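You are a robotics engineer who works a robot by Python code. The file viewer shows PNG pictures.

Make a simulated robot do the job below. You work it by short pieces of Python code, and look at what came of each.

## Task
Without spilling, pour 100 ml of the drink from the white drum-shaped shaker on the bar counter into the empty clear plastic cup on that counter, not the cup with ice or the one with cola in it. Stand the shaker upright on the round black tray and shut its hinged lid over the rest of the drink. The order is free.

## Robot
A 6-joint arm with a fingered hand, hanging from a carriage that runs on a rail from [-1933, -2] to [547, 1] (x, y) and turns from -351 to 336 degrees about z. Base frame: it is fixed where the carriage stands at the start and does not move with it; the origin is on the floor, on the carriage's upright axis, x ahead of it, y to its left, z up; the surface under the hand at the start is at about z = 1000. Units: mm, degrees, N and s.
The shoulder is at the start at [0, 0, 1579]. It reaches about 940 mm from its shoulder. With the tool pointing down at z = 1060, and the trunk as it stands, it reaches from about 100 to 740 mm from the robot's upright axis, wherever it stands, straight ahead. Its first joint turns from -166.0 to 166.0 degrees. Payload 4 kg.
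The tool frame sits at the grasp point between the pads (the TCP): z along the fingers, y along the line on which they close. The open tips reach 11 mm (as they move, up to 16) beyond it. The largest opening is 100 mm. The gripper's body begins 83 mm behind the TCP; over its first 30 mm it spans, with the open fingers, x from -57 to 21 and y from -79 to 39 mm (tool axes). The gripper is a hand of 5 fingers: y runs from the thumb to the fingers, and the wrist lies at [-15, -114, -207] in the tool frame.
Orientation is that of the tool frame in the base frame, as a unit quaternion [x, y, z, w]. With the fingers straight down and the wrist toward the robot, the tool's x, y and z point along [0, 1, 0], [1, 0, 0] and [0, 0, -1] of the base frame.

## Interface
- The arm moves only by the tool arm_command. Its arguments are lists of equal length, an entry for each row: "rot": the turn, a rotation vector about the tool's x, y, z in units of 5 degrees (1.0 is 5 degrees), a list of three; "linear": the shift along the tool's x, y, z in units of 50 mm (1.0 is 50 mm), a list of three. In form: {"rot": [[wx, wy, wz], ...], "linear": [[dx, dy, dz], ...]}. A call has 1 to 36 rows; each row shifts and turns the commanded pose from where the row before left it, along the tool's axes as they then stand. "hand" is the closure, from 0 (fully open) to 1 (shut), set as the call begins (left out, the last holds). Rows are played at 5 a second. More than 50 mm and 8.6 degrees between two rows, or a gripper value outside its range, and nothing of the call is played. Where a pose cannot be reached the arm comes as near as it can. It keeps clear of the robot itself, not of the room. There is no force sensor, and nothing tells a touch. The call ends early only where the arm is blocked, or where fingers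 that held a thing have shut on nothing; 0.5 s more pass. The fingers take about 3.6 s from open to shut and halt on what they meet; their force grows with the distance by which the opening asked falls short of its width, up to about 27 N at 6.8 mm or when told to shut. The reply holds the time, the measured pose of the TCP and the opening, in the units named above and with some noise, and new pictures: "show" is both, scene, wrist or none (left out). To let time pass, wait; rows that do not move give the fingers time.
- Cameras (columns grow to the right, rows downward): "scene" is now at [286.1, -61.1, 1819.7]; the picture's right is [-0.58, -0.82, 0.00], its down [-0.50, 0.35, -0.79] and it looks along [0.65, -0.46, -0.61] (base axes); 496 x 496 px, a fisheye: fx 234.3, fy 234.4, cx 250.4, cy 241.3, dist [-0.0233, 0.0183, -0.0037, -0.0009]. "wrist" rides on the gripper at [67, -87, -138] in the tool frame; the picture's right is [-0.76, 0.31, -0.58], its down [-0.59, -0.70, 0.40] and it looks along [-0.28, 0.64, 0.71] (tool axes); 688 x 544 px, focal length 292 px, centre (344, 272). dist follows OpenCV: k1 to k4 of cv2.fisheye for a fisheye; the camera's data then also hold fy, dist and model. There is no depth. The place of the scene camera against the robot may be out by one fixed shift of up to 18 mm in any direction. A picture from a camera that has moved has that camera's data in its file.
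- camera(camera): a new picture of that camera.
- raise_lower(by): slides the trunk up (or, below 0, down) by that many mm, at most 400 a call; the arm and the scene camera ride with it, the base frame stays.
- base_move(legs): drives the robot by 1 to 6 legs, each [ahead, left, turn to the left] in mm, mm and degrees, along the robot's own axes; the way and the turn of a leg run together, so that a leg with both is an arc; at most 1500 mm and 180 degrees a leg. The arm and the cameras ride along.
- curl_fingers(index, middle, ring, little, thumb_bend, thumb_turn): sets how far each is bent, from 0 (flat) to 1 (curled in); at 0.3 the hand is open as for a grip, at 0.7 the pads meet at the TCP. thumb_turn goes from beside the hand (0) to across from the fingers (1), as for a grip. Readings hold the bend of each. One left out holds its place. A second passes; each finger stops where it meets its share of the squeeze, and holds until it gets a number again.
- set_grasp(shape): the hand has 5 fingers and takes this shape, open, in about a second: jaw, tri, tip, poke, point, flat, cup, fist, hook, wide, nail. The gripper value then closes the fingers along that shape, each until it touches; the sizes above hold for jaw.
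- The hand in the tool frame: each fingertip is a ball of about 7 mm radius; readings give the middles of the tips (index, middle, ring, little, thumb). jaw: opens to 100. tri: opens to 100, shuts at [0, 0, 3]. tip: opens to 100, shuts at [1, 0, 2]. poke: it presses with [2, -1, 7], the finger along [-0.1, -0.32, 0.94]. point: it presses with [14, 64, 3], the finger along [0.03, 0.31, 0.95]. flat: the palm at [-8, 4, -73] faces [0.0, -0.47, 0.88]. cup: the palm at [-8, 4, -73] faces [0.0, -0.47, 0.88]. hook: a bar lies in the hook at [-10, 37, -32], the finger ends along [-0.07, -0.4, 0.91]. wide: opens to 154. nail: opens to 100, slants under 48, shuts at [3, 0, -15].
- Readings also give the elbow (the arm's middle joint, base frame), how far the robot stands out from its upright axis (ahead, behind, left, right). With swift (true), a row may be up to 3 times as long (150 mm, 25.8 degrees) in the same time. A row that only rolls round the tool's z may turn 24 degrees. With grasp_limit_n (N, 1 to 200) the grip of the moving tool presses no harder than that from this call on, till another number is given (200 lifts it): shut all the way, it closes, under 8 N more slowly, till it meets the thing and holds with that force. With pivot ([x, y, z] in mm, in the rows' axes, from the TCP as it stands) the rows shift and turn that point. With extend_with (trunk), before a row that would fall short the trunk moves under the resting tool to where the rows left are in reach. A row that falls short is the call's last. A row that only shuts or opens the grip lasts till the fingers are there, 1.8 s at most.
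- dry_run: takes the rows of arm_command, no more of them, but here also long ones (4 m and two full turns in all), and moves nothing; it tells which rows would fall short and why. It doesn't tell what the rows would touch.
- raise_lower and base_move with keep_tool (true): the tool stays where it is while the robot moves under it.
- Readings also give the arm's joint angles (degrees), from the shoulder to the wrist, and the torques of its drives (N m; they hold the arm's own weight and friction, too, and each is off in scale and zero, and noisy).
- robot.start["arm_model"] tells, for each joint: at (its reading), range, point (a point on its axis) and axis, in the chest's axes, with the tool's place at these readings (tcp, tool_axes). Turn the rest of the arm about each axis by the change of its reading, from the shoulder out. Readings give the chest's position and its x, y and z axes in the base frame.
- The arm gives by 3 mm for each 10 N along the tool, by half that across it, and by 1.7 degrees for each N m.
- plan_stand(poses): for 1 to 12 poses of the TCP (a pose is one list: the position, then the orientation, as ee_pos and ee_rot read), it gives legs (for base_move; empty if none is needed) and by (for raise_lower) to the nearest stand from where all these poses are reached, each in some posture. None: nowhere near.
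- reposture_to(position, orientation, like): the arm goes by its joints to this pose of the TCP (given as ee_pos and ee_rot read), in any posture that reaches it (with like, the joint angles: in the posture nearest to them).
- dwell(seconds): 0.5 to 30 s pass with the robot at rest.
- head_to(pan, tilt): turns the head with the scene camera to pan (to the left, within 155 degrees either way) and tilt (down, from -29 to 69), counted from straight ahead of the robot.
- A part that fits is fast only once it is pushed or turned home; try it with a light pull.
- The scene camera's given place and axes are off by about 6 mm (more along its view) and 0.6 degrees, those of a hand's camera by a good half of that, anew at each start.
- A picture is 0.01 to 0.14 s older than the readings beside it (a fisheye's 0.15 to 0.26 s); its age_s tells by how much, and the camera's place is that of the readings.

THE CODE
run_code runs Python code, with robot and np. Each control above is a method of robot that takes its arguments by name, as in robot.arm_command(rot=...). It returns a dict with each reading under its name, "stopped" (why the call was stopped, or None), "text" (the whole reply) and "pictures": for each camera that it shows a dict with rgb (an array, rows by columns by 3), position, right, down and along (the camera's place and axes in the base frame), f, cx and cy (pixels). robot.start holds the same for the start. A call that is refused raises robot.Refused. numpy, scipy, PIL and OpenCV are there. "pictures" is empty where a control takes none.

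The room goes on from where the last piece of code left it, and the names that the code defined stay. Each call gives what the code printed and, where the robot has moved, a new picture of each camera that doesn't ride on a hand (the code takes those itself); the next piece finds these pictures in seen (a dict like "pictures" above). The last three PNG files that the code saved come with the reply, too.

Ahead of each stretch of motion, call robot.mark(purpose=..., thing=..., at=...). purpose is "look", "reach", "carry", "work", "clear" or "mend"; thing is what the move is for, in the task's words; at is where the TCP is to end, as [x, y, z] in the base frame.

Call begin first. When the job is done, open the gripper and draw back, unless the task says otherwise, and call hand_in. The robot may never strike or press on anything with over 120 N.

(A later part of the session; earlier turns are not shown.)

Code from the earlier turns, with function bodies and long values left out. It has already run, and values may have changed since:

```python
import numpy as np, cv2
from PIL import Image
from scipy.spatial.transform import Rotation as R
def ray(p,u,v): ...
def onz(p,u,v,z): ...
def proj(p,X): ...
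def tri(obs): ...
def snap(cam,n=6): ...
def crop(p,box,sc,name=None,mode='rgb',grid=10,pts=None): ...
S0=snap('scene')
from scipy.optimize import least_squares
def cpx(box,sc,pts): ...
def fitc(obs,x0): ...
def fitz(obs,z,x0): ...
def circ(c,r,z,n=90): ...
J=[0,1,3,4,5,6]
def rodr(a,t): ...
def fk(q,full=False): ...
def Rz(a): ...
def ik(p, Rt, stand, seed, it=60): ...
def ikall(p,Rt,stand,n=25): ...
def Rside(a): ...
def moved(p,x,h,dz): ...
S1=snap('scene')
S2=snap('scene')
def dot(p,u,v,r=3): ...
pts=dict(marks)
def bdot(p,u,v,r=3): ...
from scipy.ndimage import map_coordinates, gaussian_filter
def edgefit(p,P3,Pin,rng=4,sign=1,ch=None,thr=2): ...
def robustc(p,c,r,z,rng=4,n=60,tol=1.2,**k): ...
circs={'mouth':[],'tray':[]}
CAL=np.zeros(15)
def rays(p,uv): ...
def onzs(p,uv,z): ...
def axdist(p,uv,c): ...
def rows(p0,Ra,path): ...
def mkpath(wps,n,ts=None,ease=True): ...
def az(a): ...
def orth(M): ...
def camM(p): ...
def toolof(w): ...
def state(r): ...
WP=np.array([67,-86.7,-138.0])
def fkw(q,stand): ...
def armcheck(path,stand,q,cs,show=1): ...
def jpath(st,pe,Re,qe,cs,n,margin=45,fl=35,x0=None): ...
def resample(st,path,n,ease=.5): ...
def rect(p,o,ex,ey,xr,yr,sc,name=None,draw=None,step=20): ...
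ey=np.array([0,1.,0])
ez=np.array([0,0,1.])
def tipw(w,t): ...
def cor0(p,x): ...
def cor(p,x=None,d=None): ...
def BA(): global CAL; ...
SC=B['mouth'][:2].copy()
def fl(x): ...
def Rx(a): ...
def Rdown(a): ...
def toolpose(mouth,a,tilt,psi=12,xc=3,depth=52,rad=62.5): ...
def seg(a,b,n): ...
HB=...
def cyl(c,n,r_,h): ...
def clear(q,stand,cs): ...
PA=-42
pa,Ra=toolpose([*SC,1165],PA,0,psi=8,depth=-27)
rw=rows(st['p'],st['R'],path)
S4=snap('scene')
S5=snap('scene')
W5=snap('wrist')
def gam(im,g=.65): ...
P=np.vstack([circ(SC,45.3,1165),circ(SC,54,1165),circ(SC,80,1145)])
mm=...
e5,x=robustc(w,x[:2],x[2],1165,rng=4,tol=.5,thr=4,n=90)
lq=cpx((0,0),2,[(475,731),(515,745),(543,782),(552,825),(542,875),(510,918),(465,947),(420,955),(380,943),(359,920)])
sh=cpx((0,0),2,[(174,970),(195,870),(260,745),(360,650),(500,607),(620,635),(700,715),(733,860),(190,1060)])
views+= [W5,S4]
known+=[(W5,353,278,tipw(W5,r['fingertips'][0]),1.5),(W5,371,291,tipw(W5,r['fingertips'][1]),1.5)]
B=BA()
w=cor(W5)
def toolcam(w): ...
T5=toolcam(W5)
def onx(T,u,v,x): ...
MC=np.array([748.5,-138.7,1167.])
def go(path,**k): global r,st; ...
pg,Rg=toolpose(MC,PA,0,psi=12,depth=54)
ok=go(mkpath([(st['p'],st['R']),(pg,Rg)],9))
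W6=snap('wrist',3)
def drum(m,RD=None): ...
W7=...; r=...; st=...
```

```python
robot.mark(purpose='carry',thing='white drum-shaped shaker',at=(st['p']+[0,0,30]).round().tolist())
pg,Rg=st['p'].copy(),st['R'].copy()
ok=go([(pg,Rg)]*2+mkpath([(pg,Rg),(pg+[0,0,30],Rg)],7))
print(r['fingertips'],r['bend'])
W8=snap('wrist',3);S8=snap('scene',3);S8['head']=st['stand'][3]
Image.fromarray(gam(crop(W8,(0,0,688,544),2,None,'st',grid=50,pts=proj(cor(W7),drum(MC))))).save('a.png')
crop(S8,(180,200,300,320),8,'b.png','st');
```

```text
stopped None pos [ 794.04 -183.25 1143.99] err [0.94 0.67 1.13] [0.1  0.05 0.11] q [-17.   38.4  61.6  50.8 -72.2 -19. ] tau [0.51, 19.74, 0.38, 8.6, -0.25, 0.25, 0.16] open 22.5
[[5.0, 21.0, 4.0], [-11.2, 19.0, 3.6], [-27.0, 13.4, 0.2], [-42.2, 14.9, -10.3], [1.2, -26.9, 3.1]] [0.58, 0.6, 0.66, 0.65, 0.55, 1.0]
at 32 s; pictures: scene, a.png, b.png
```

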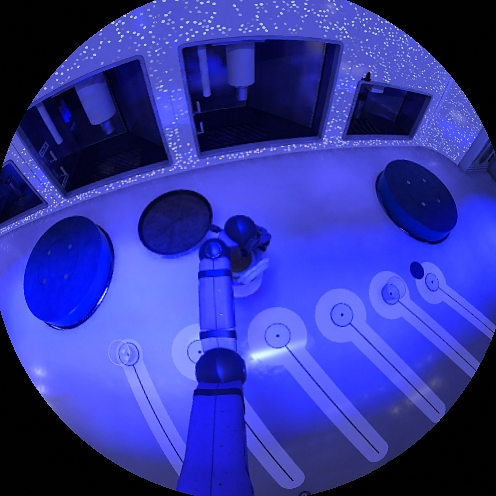

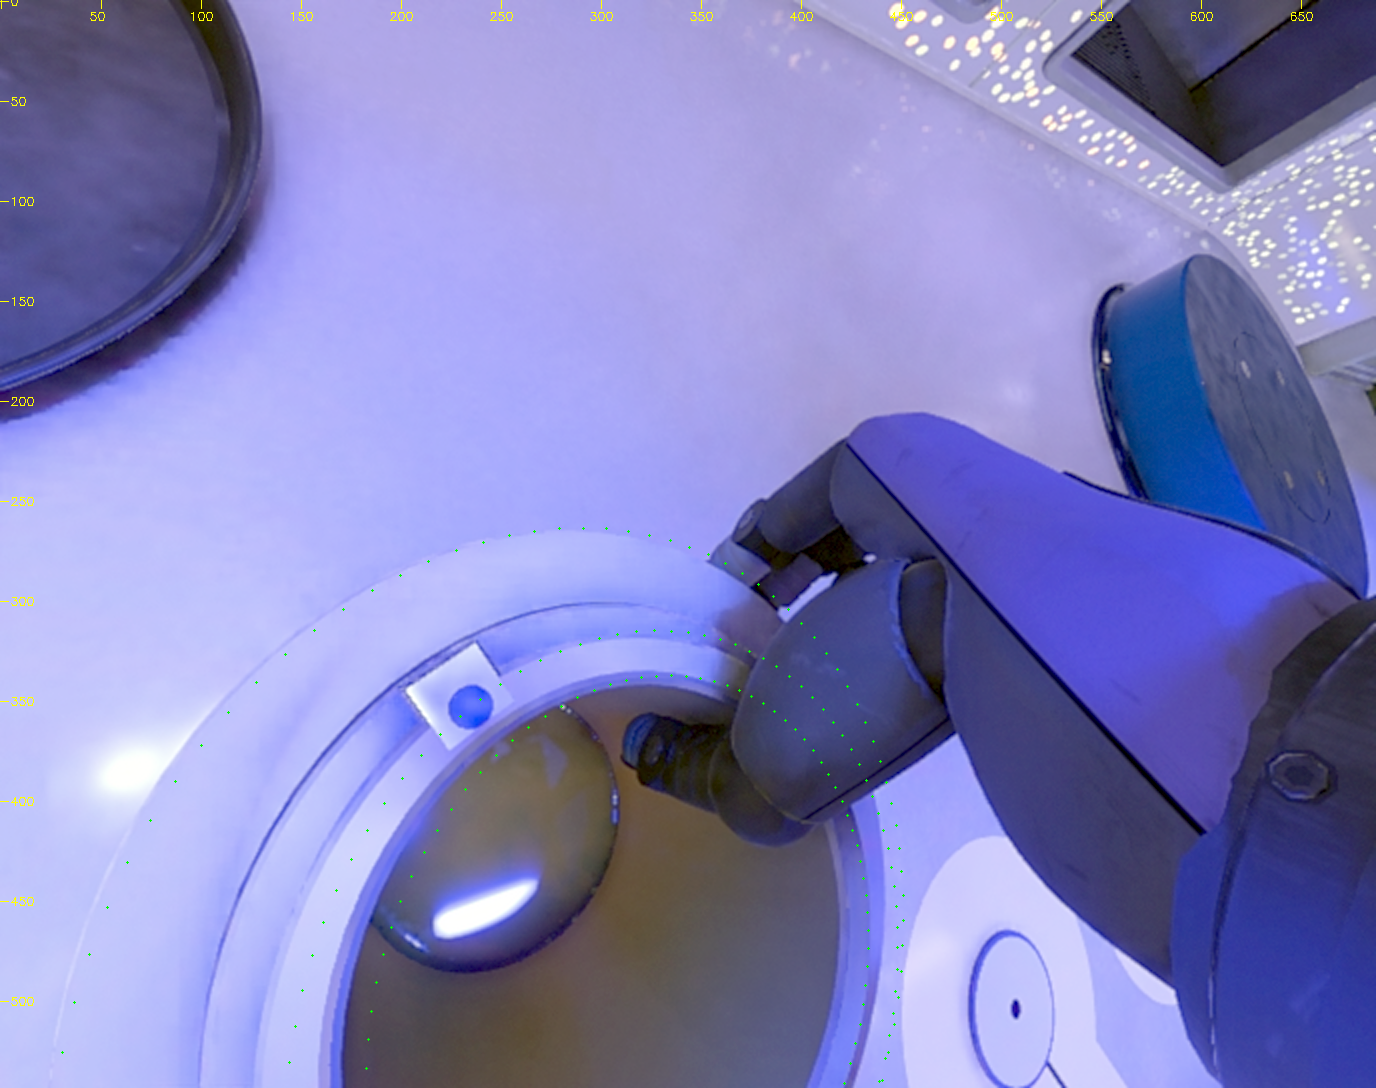

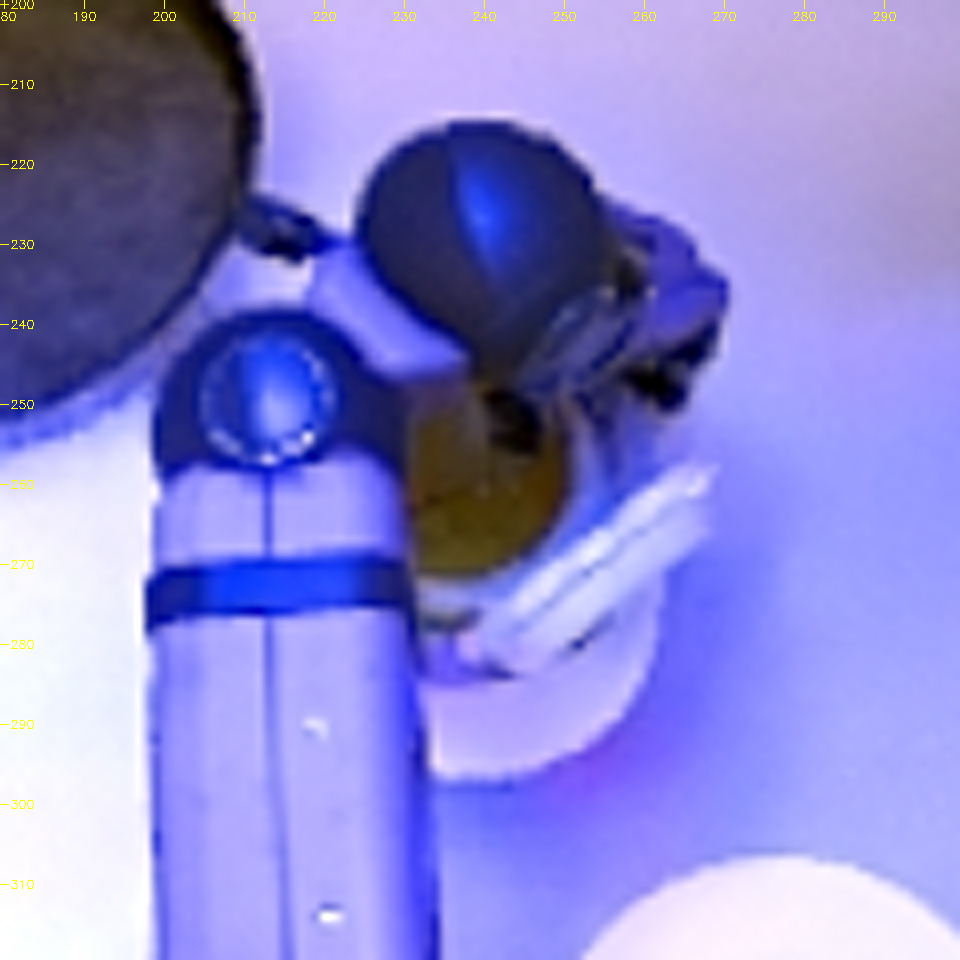

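```python
def latchdot(w,u,v):
    a=w['rgbf'][...,:2].mean(2); iu,iv=int(u),int(v); sub=a[iv-22:iv+23,iu-22:iu+23]
    cval=sub[19:26,19:26].mean(); oval=np.percentile(sub[7:38,7:38],80); m=(sub<(cval+oval)/2).astype(np.uint8)
    m=cv2.morphologyEx(m,cv2.MORPH_OPEN,np.ones((7,7),np.uint8))
    n,l,stt,ce=cv2.connectedComponentsWithStats(m); k=l[22,22]; return ce[k]+[iu-22,iv-22],stt[k,4]
print(latchdot(W7,242,355),latchdot(W8,235,353))
RD0=Rdown(PA)
def dpose(w,m,RD): p,Rm=toolof(w); return Rm.T@(m-p),Rm.T@RD
hand=np.zeros((544,688),np.uint8);cv2.fillPoly(hand,[np.array([(345,270),(425,200),(688,290),(688,544),(590,544),(478,400),(420,425),(385,432),(345,415),(305,390),(305,350),(355,352),(372,315),(380,305)])],1)
def edges(T,m,RD,r_,z,kind,rng):
    P=circ((0,0),r_,z,120)@RD.T+m; a=proj(T,P); t=np.roll(a,-1,0)-np.roll(a,1,0); n=np.c_[t[:,1],-t[:,0]]; n/=np.linalg.norm(n,axis=1)[:,None]
    n*=np.sign(((a-proj(T,m+RD[:,2]*z))*n).sum(1))[:,None]; g=gaussian_filter(T['rgbf'][...,2] if kind=='up' else T['rgbf'].mean(2),.6); s=np.arange(-rng,rng+.01,.2); out=[]
    for x,nn in zip(a,n):
        q=x+s[:,None]*nn
        if q.min()<1 or q[:,0].max()>686 or q[:,1].max()>542 or hand[q[:,1].astype(int),q[:,0].astype(int)].any(): continue
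        if kind!='up' and x[0]>350: continue
        d=np.gradient(map_coordinates(g,[q[:,1],q[:,0]],order=1),.2); d=d if kind=='up' else abs(d); i=d.argmax()
        if 1<i<len(s)-2 and d[i]>.8: out.append(q[i])
    return np.array(out)
def cres(T,m,RD,r_,z,e):
    d=rays(T,e); o=m+RD[:,2]*z; X=T['position']+d*((o-T['position'])@RD[:,2]/(d@RD[:,2]))[:,None]; return np.linalg.norm(X-o,axis=1)-r_
DM=[[45.2,0,'up'],[62,12,'a'],[79.5,21,'a']]
# calibrate the ring model on the three upright views
obs=[]
for w in (W5,W6,W7):
    T=toolcam(w);m,RD=dpose(w,MC,RD0);obs.append((w,T,[edges(T,m,RD,*c,6 if c[2]=='up' else 4) for c in DM]))
def f(x):
    o=[]
    for i,(w,T,E) in enumerate(obs):
        m,RD=dpose(w,x[:3]+x[8+3*i:11+3*i],RD0)
        for (r_,z),e in zip([(x[3],0),(x[4],x[5]),(x[6],x[7])],E): o+=list(cres(T,m,RD,r_,z,e))
    return np.r_[o,x[8:]*.3,(x[3]-45.2)]
s=least_squares(f,np.r_[MC,45.2,62,12,79.5,21,np.zeros(9)],loss='cauchy',f_scale=.3);print(s.x,np.median(abs(s.fun)))
DM=[[s.x[3],0,'up'],[s.x[4],s.x[5],'a'],[s.x[6],s.x[7],'a']]
m7,RD7=dpose(W7,s.x[:3]+s.x[14:17],RD0);T=toolcam(W7);d=ray(T,*latchdot(W7,242,355)[0]);o=m7+RD7[:,2]*-1
LD=RD7.T@(T['position']+d*((o-T['position'])@RD7[:,2]/(d@RD7[:,2]))-m7);print('latch',LD)
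def track(w,m,RD,name=None):
    T=toolcam(w);ld,ar=latchdot(w,*proj(T,m+RD@LD)[0])
    for rng in (16,6,3):
        E=[edges(T,m,RD,*c,rng if c[2]=='up' else min(rng,7)) for c in DM]
        def f(x):
            R2=R.from_rotvec(np.radians(x[3:])).as_matrix(); m2=R2@m+x[:3]; R2=R2@RD
            return np.r_[np.concatenate([cres(T,m2,R2,c[0],c[1],e) for c,e in zip(DM,E) if len(e)]),(proj(T,m2+R2@LD)[0]-ld)*(.5 if 250<ar<500 else 0),x*.05]
        s=least_squares(f,np.zeros(6),loss='soft_l1',f_scale=.2);R2=R.from_rotvec(np.radians(s.x[3:])).as_matrix();m=R2@m+s.x[:3];RD=R2@RD
    dR=RD@RD7.T;print('drum in hand: mouth',m,'turn',np.degrees(R.from_matrix(dR).as_rotvec()),'slip at TCP',m-dR@m7,'res %.2f'%np.median(abs(s.fun)),'dot',ld,ar)
    if name: Image.fromarray(gam(crop(w,(0,0,688,544),2,None,'st',grid=50,pts=proj(T,np.vstack([circ((0,0),c[0],c[1]) for c in DM]+[LD])@RD.T+m)))).save(name)
    return m,RD
track(W7,m7,RD7);mT,RT=track(W8,m7,RD7,'a.png')
print('axis',st['R']@RT[:,2])
ims=[]
for p in (S0,S1,S2,S4):
    q=cor(p);ims.append(rect(q,np.array([525,-710,1072.]),np.array([1.,0,0]),ey,(-70,70),(-70,110),4,None,step=20))
Image.fromarray(np.vstack([np.hstack(ims[:2]),np.hstack(ims[2:])])).save('b.png')
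```

```text
(array([242.08, 355.61]), np.int32(386)) (array([240.36, 360.43]), np.int32(781))
[ 797.7   -94.43 1266.86    0.15    0.21    0.04    0.27    0.07   -6.6     7.65   73.99   -0.12   -0.5     0.24    0.28    0.3    -0.26] 0.0007740284496560723
latch [ 0.34 -0.04 -1.  ]
drum in hand: mouth [  68.87  -87.08 -139.26] turn [-0.02  0.02  0.02] slip at TCP [ 0.02  0.03 -0.01] res 0.00 dot [242.08 355.61] 386
drum in hand: mouth [  68.88  -87.08 -139.25] turn [-0.02  0.01  0.03] slip at TCP [-0.    0.02 -0.01] res 0.00 dot [244.66 362.04] 951
axis [ 0. -0. -1.]
at 32 s; pictures: a.png, b.png
```

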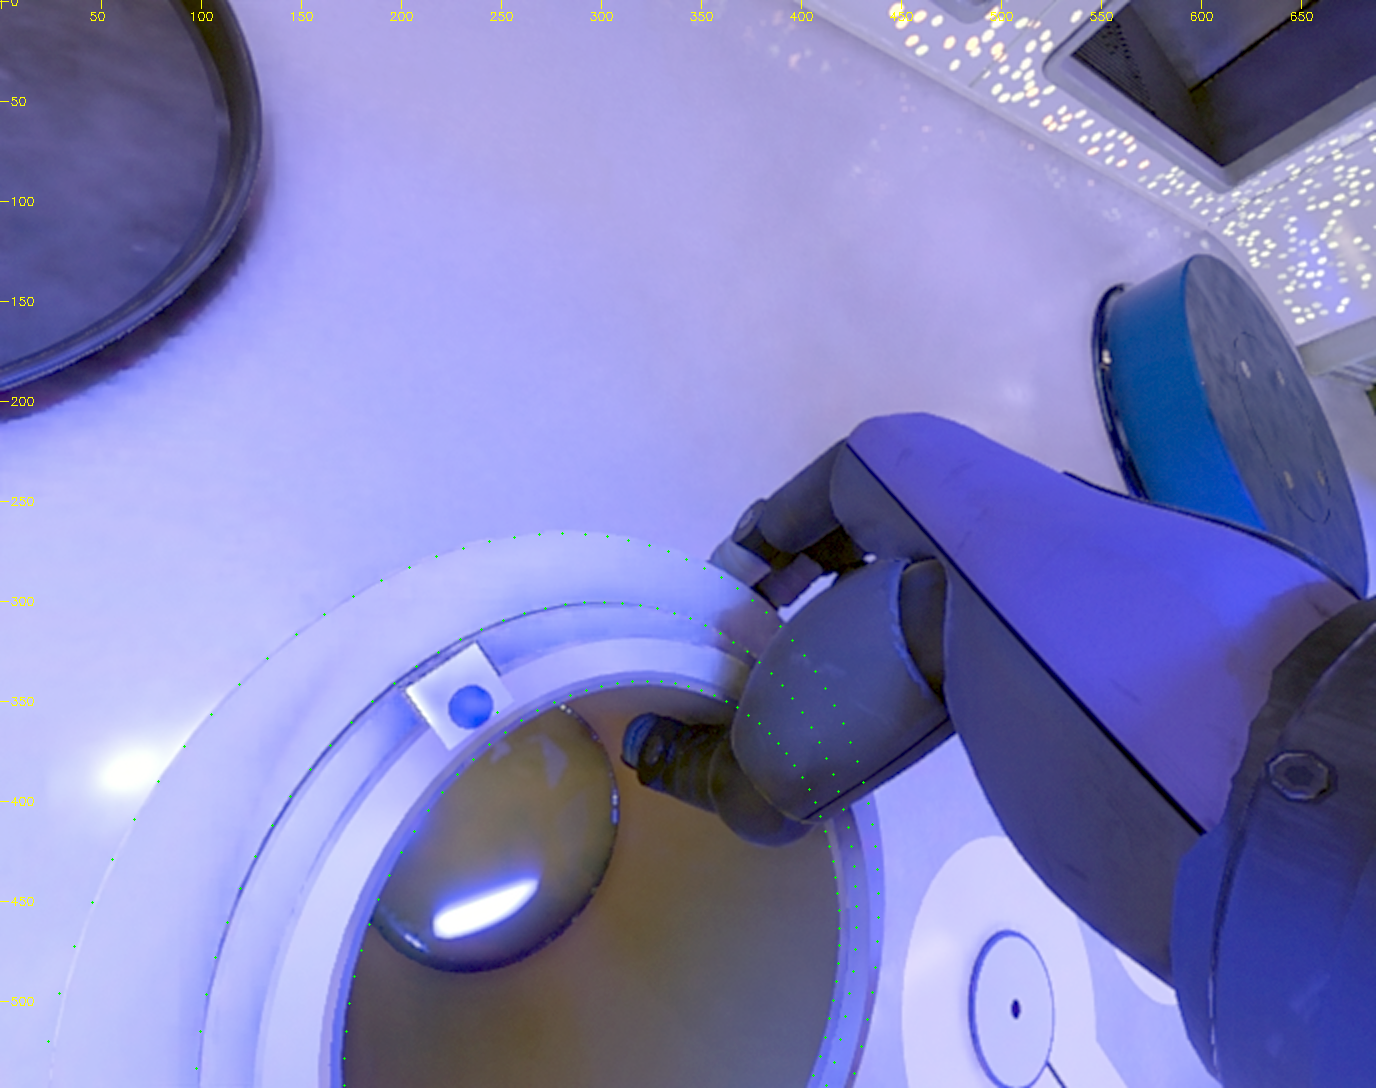

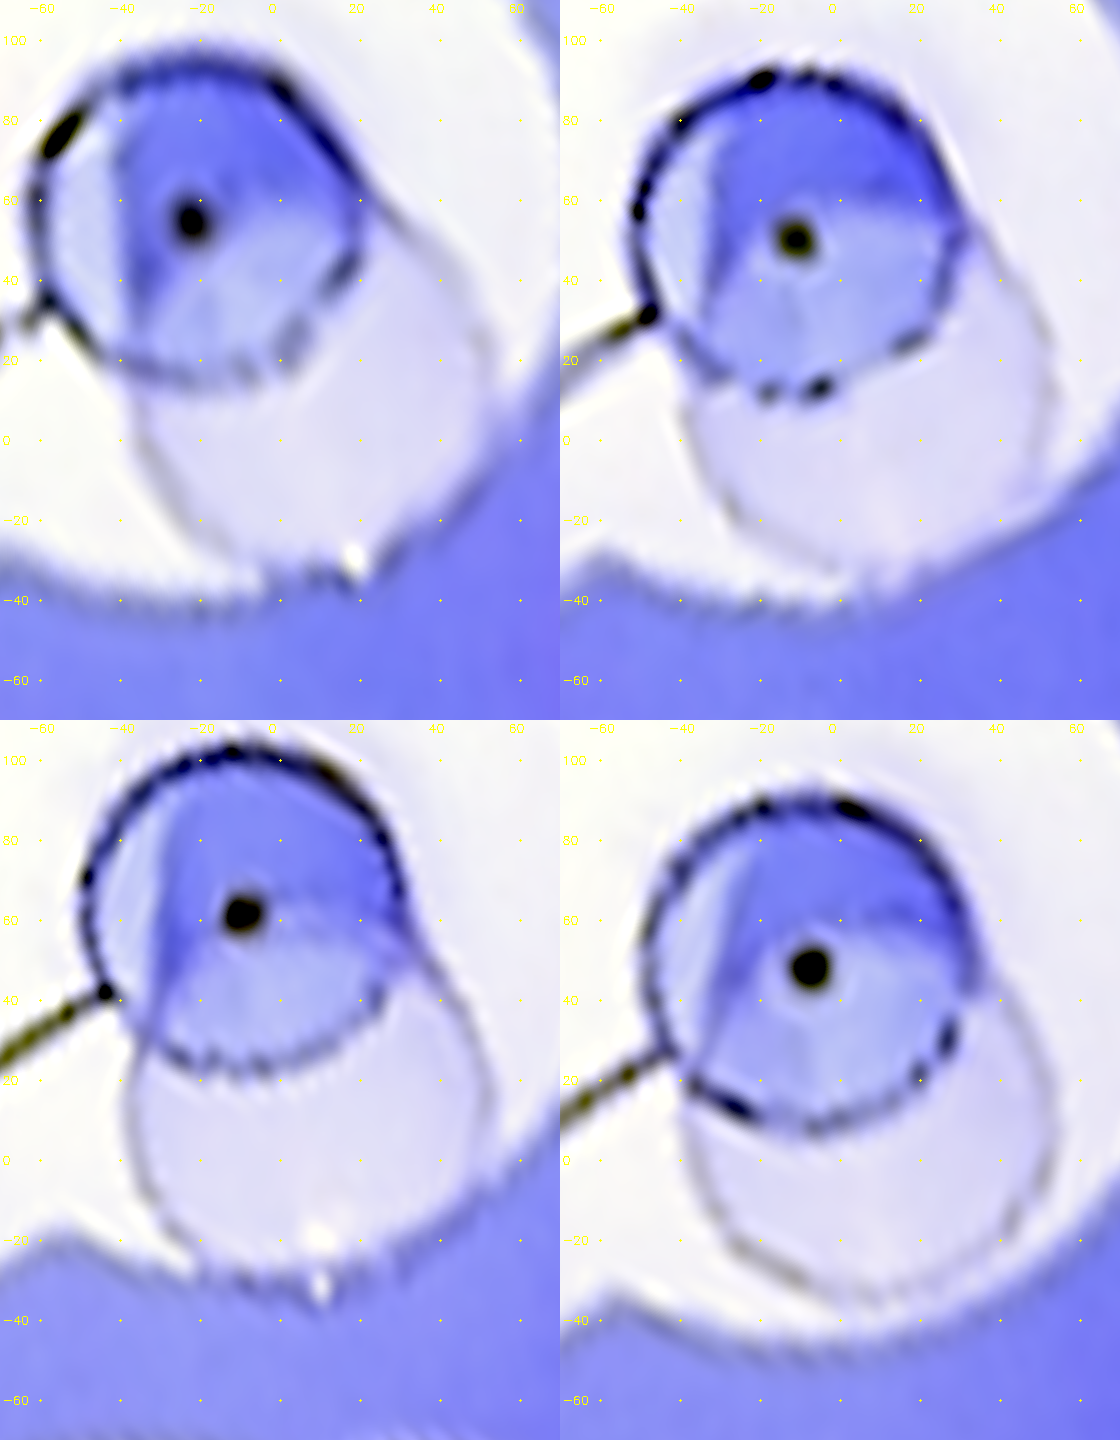

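```python
def latchdot(w,u,v):
    # matched filter: dark disc in a bright ring
    a=gaussian_filter(w['rgbf'][...,:2].mean(2),.7); t=np.linspace(0,2*np.pi,48,endpoint=False); best=(-1e9,u,v)
    for stp,n in ((1,14),(.2,5)):
        u0,v0=best[1:]
        for du in np.arange(-n,n+1)*stp:
            for dv in np.arange(-n,n+1)*stp:
                g=lambda r_:map_coordinates(a,[v0+dv+r_*np.sin(t),u0+du+r_*np.cos(t)],order=1)
                d=g(12.6)-g(9.6); sc=abs(d.mean())-.7*d.std()
                if sc>best[0]: best=(sc,u0+du,v0+dv)
    return np.array(best[1:]),(400 if best[0]>2 else 0)
def cres(T,m,RD,r_,z,e):
    d=rays(T,e); o=m+RD[:,2]*z; t=((o-T['position'])@RD[:,2]/(d@RD[:,2])); X=T['position']+d*t[:,None]; return (np.linalg.norm(X-o,axis=1)-r_)*130/abs(t)
def f(x):
    o=[]
    for i,(w,T,E) in enumerate(obs):
        m,RD=dpose(w,MC+x[4+3*i:7+3*i],RD0)
        for (r_,z),e in zip([(45.0,0),(x[0],x[1]),(x[2],x[3])],E): o+=list(cres(T,m,RD,r_,z,e))
    return np.r_[o,x[4:]*.05]
s=least_squares(f,np.r_[62,12,79.5,21,np.zeros(9)],loss='soft_l1',f_scale=.2);print(s.x,np.median(abs(s.fun)))
DM=[[45.,0,'up'],[s.x[0],s.x[1],'a'],[s.x[2],s.x[3],'a']]
m7,RD7=dpose(W7,MC+s.x[10:13],RD0);T=toolcam(W7);d=ray(T,*latchdot(W7,242,355)[0]);o=m7+RD7[:,2]*-1
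LD=RD7.T@(T['position']+d*((o-T['position'])@RD7[:,2]/(d@RD7[:,2]))-m7);print('latch',LD,np.degrees(np.arctan2(*(RD0@LD)[1::-1])))
track(W7,m7,RD7);mT,RT=track(W8,m7,RD7,'a.png')
print('axis',st['R']@RT[:,2])
```

```text
[62.6  13.48 80.5  22.9  -1.6  -0.37 -1.89 -0.77 -0.6  -0.78 -0.57 -0.05 -1.54] 0.10165784750709408
latch [49.33 17.68 -1.  ] 28.280881375313072
drum in hand: mouth [  2.75 -73.12 -38.55] turn [ 0.37  0.03 -0.14] slip at TCP [ 0.18 -0.15  0.37] res 0.08 dot [242.2 355.4] 400
drum in hand: mouth [  5.44 -74.43 -34.2 ] turn [-2.26  0.28  2.28] slip at TCP [-0.08  0.08  1.36] res 0.14 dot [234.8 353. ] 400
axis [ 0.03 -0.03 -1.  ]
at 32 s; pictures: a.png
```

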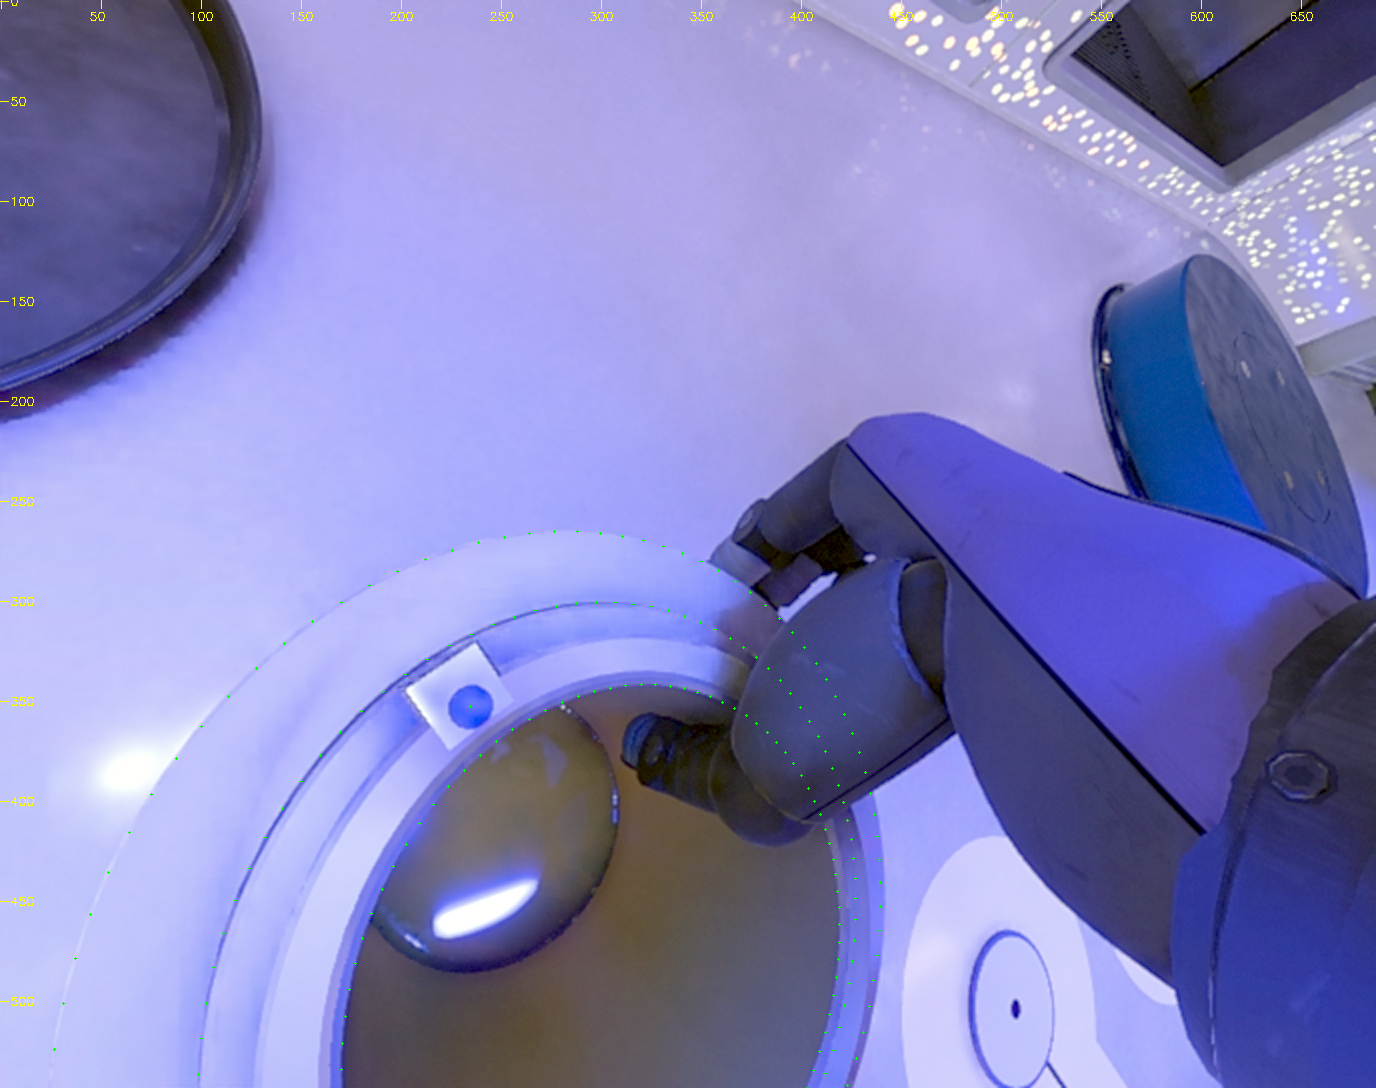

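```python
CUP=np.array([532.,-698.]);ZR=1073.
def tool_for(m,RD): Rm=RD@RT.T; return m-Rm@mT,Rm
def pourpose(a,t,back=12,gap=14,cup=None):
    RD=Rdown(a)@Rx(-t); cup=CUP if cup is None else cup
    lip=RD@np.array([0,-45.,0]); low=RD@np.array([0,-81.,30])
    m=np.r_[cup,0]+az(a)*back-lip*[1,1,0]; m[2]=ZR+gap-low[2]
    return tool_for(m,RD)
def vis(stand,a,t):
    p,Rm=pourpose(a,t); qs=ikall(p,Rm,stand,6)
    if not qs: return None
    q=qs[0];_,_,pt=fkw(q,np.array(stand,float)); ha=np.array(stand[:3])+200*az(stand[3]); d=np.r_[CUP,0]-ha*[1,1,0]; cam=ha+d/np.linalg.norm(d)*92+[0,0,222]
    sp=[(x,50) for x in seg(pt[1],pt[2],8)]+[(x,42) for x in seg(pt[2],pt[3],6)]+[(pt[4],40),(pt[5],35)]+[(x,0) for x in HB@Rm.T+p]+[(p+Rm@WP,22)]
    tg=np.vstack([circ(CUP,37,1032,12),circ(CUP,30,1004,8)]);best=1e9
    for x in tg:
        u=(cam-x)/np.linalg.norm(cam-x); best=min(best,min(np.linalg.norm(np.cross(c_-x,u))-r_ for c_,r_ in sp))
    return q[J].round(),round(best),round(np.linalg.norm(cam-np.r_[CUP,1030])),round(pt[2][2]),round(pt[3][2])
for x in (450,530):
  for h in (-55,-70):
    for z in (1330,1400):
      for a in (-45,-52):
        print(x,h,z,a,vis((x,0,z,h),a,78))
def hoof(t,H,r0=44.7,r1=42.5):
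    z=np.linspace(0,H,400);r_=r0+(r1-r0)*z/H;h=np.clip(z/np.tan(np.radians(t))-(r0-r_),0,2*r_)
    return np.trapezoid(r_**2*np.arccos(1-h/r_)-(r_-h)*np.sqrt(2*r_*h-h*h),z)/1000
for H in (145,155,162): print(H,round(np.pi*43**2*(H-118)/1000),[(t,round(hoof(t,H))) for t in range(68,86,2)])
```

```text
450 -55 1330 -45 (array([ 45.,  52.,  61., -54.,  -2.,  17.]), -1, 685, 1132, 1195)
450 -55 1330 -52 (array([ 43.,  48.,  69., -46.,  -8.,  17.]), -4, 685, 1110, 1189)
450 -55 1400 -45 (array([ 45.,  49.,  53., -54.,   4.,   8.]), -14, 740, 1187, 1204)
450 -55 1400 -52 (array([ 43.,  44.,  62., -46.,  -1.,  10.]), -15, 740, 1162, 1198)
450 -70 1330 -45 (array([ 30.,  52.,  61., -54.,  -2.,  17.]), -8, 669, 1132, 1195)
450 -70 1330 -52 (array([ 28.,  48.,  69., -46.,  -8.,  17.]), -10, 669, 1110, 1189)
450 -70 1400 -45 (array([ 30.,  49.,  53., -54.,   4.,   8.]), -17, 725, 1187, 1204)
450 -70 1400 -52 (array([ 28.,  44.,  62., -46.,  -1.,  10.]), -17, 725, 1162, 1198)
530 -55 1330 -45 (array([ 53.,  56.,  53., -61.,   2.,  15.]), 6, 692, 1155, 1201)
530 -55 1330 -52 (array([ 51.,  51.,  63., -54.,  -3.,  18.]), 3, 692, 1126, 1194)
530 -55 1400 -45 (array([ 53.,  55.,  42., -62.,   8.,   4.]), -2, 746, 1216, 1209)
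530 -55 1400 -52 (array([ 51.,  48.,  56., -54.,   3.,   9.]), -8, 746, 1179, 1202)
530 -70 1330 -45 (array([ 38.,  56.,  53., -61.,   2.,  15.]), -1, 671, 1155, 1201)
530 -70 1330 -52 (array([ 36.,  51.,  63., -54.,  -3.,  18.]), -8, 671, 1126, 1194)
530 -70 1400 -45 (array([ 38.,  55.,  42., -62.,   8.,   4.]), -13, 727, 1216, 1209)
530 -70 1400 -52 (array([ 36.,  48.,  56., -54.,   3.,   9.]), -20, 727, 1179, 1202)
145 157 [(68, 256), (70, 222), (72, 190), (74, 159), (76, 129), (78, 102), (80, 76), (82, 53), (84, 33)]
155 215 [(68, 299), (70, 260), (72, 223), (74, 187), (76, 153), (78, 120), (80, 90), (82, 63), (84, 39)]
162 256 [(68, 331), (70, 289), (72, 248), (74, 208), (76, 170), (78, 134), (80, 101), (82, 71), (84, 44)]
at 32 s; pictures: none, as the robot has not moved
```

```python
p1,R1=tool_for(np.array([735,-128,1250.]),Rdown(PA)@Rx(-32))
robot.mark(purpose='carry',thing='white drum-shaped shaker',at=pourpose(-48,60)[0].round().tolist())
ok=go(mkpath([(st['p'],st['R']),(p1,R1)],12))
W9=snap('wrist',3);mT,RT=track(W9,mT,RT,'a.png')
if ok and np.linalg.norm(mT-m7)<10:
    r=robot.base_move(legs=[[345*np.cos(np.radians(42)),345*np.sin(np.radians(42)),-32]]);print(r['text']);st=state(r)
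    W10=snap('wrist',3);mT,RT=track(W10,mT,RT,'b.png')
```

```text
stopped None pos [ 794.07 -185.56 1242.19] err [ 0.69 -0.63  1.73] [-0.21 -0.28  0.16] q [-23.8  25.6  91.6  59.2 -53.7 -29.8] tau [1.57, 17.49, 0.39, 9.08, -1.87, 1.8, 0.14] open 22.1
drum in hand: mouth [  1.61 -75.13 -36.9 ] turn [-1.46 -1.27  0.15] slip at TCP [-2.18 -0.98 -0.4 ] res 0.15 dot [239.94 363.92] 400
time_s: 38.0
ee_pos: [937.3, -482.1, 1241.5]
ee_rot: [0.977, 0.15, 0.016, 0.152]
opening: 22.1
shape: wide
bend: [0.59, 0.6, 0.66, 0.65, 0.55, 1.0]
fingertips: [[5.0, 20.0, 4.5], [-11.2, 19.0, 3.6], [-28.3, 13.3, -0.4], [-42.2, 14.9, -10.3], [-1.0, -25.8, 3.5]]
joint angles: [-23.7, 25.5, 0.0, 91.7, 59.0, -53.8, -29.7]
joint torques: [0.17, 17.86, 0.35, 9.27, -1.85, 1.76, 0.24]
elbow: [687.9, -109.2, 1303.1]
trunk travel left (down, up): [-577.0, 23.0]
robot x, y, heading: [526.8, 1.6, -58.2]
stands out: [666.0, 95.0, 233.0, 94.0]
chest position: [527.7, 0.8, 1623.4]
chest axes: [[0.5225, -0.8526, -0.0007], [0.8526, 0.5225, -0.0002], [0.0005, -0.0005, 1.0]]
head pan, tilt: [12.1, 60.0]
drum in hand: mouth [  3.65 -78.71 -41.77] turn [-3.34 -3.82  4.03] slip at TCP [-6.74 -3.85 -8.08] res 0.31 dot [240.36 364.28] 400
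at 38 s; pictures: scene, a.png, b.png
```

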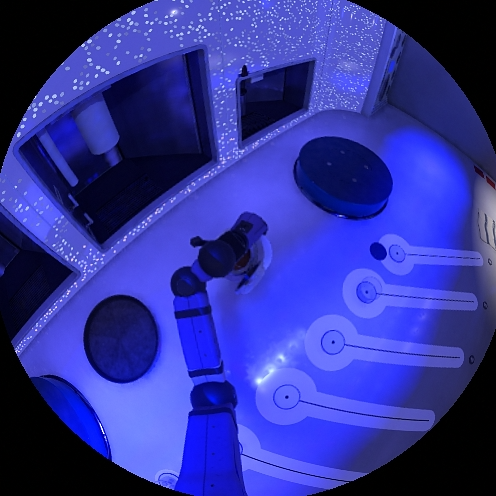

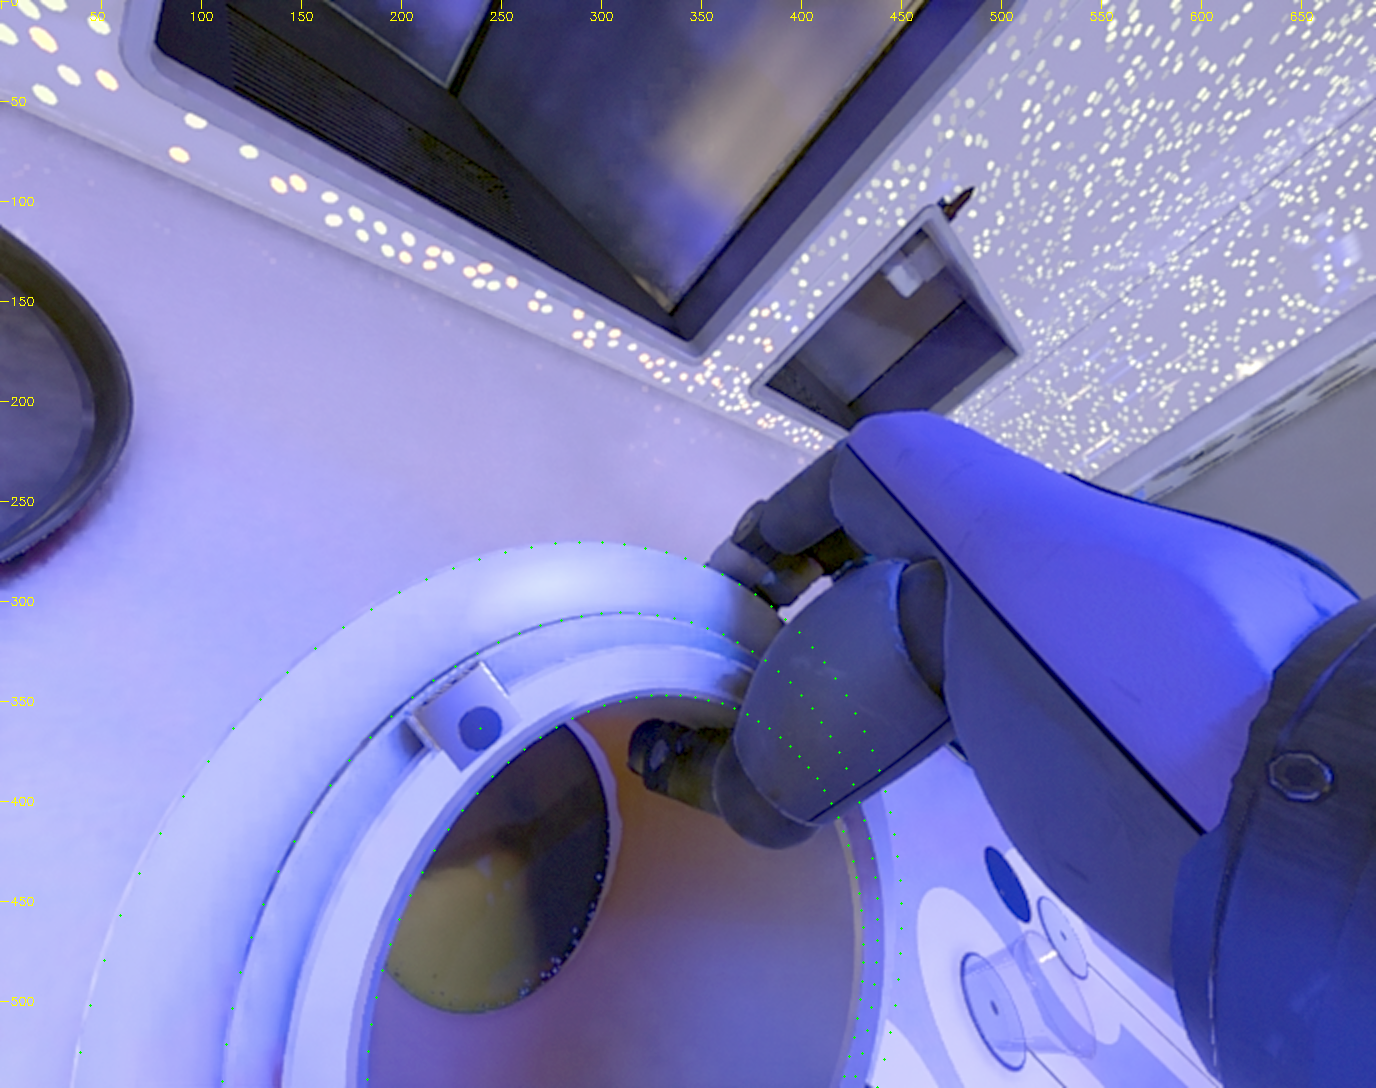

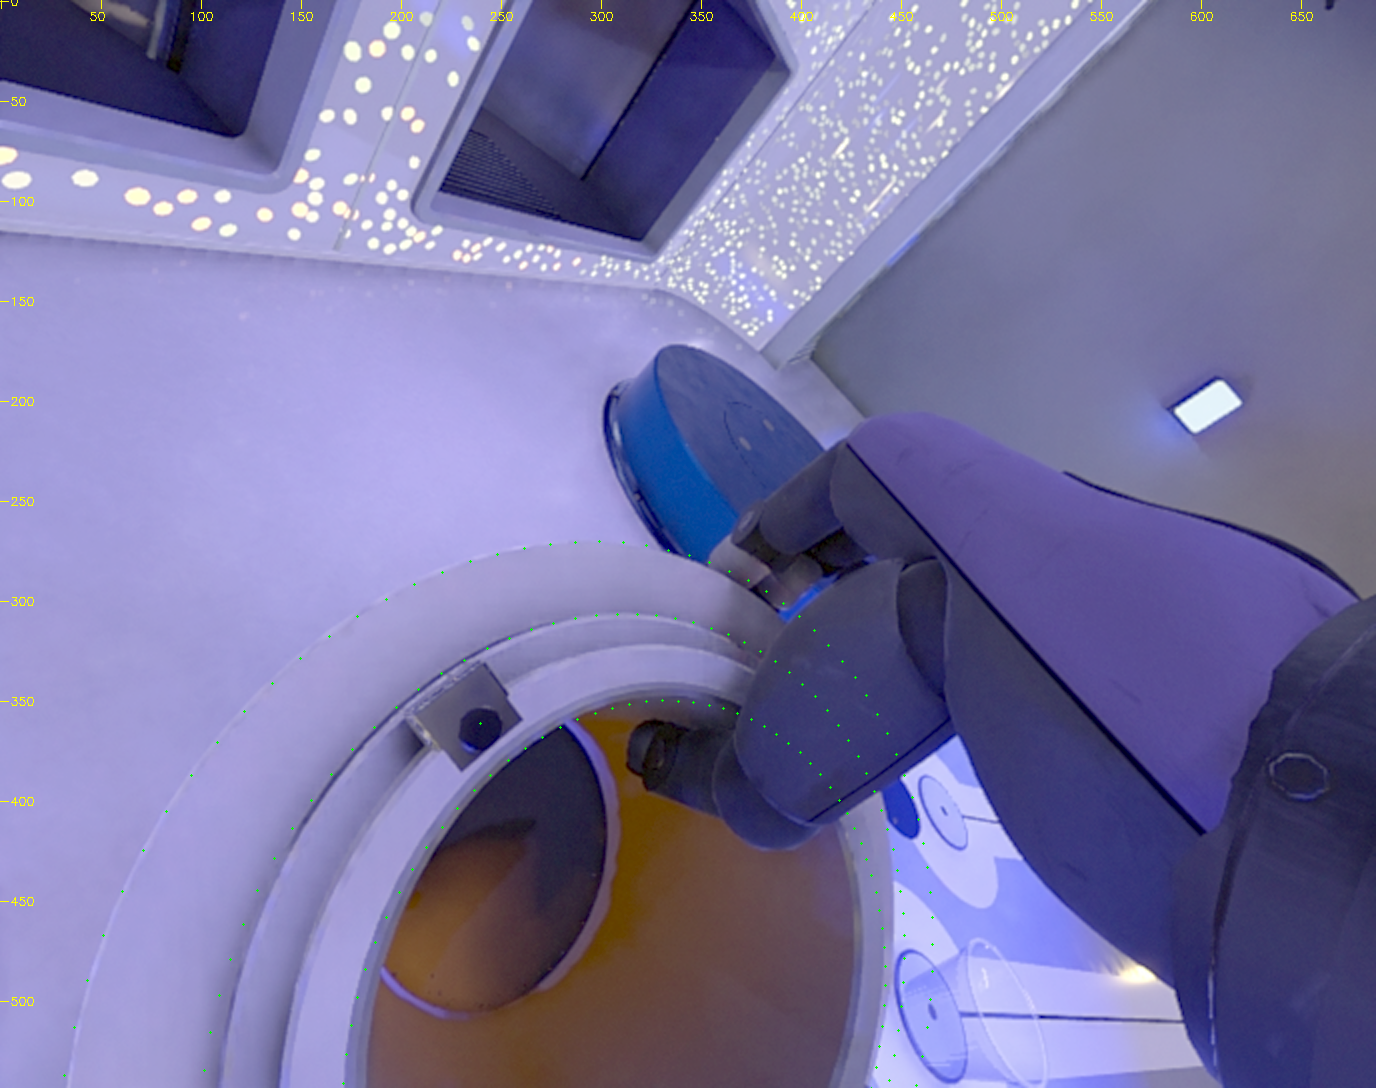

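```python
S10=snap('scene');S10['head']=st['stand'][3]
mT,RT=track(W9,*track(W8,m7,RD7))
crop(W9,(470,455,560,544),12,'a.png','gray');crop(W10,(435,455,535,544),12,'b.png','gray')
u,v=proj(cor(S10),[*CUP,1040])[0].astype(int);print(u,v)
crop(S10,(u-25,v-25,u+25,v+25),20,'c.png','gray');
```

```text
drum in hand: mouth [  5.44 -74.43 -34.2 ] turn [-2.26  0.28  2.28] slip at TCP [-0.08  0.08  1.36] res 0.14 dot [234.8 353. ] 400
drum in hand: mouth [  1.61 -75.13 -36.9 ] turn [-1.46 -1.27  0.15] slip at TCP [-2.18 -0.98 -0.4 ] res 0.15 dot [239.94 363.92] 400
367 290
at 38 s; pictures: a.png, b.png, c.png
```

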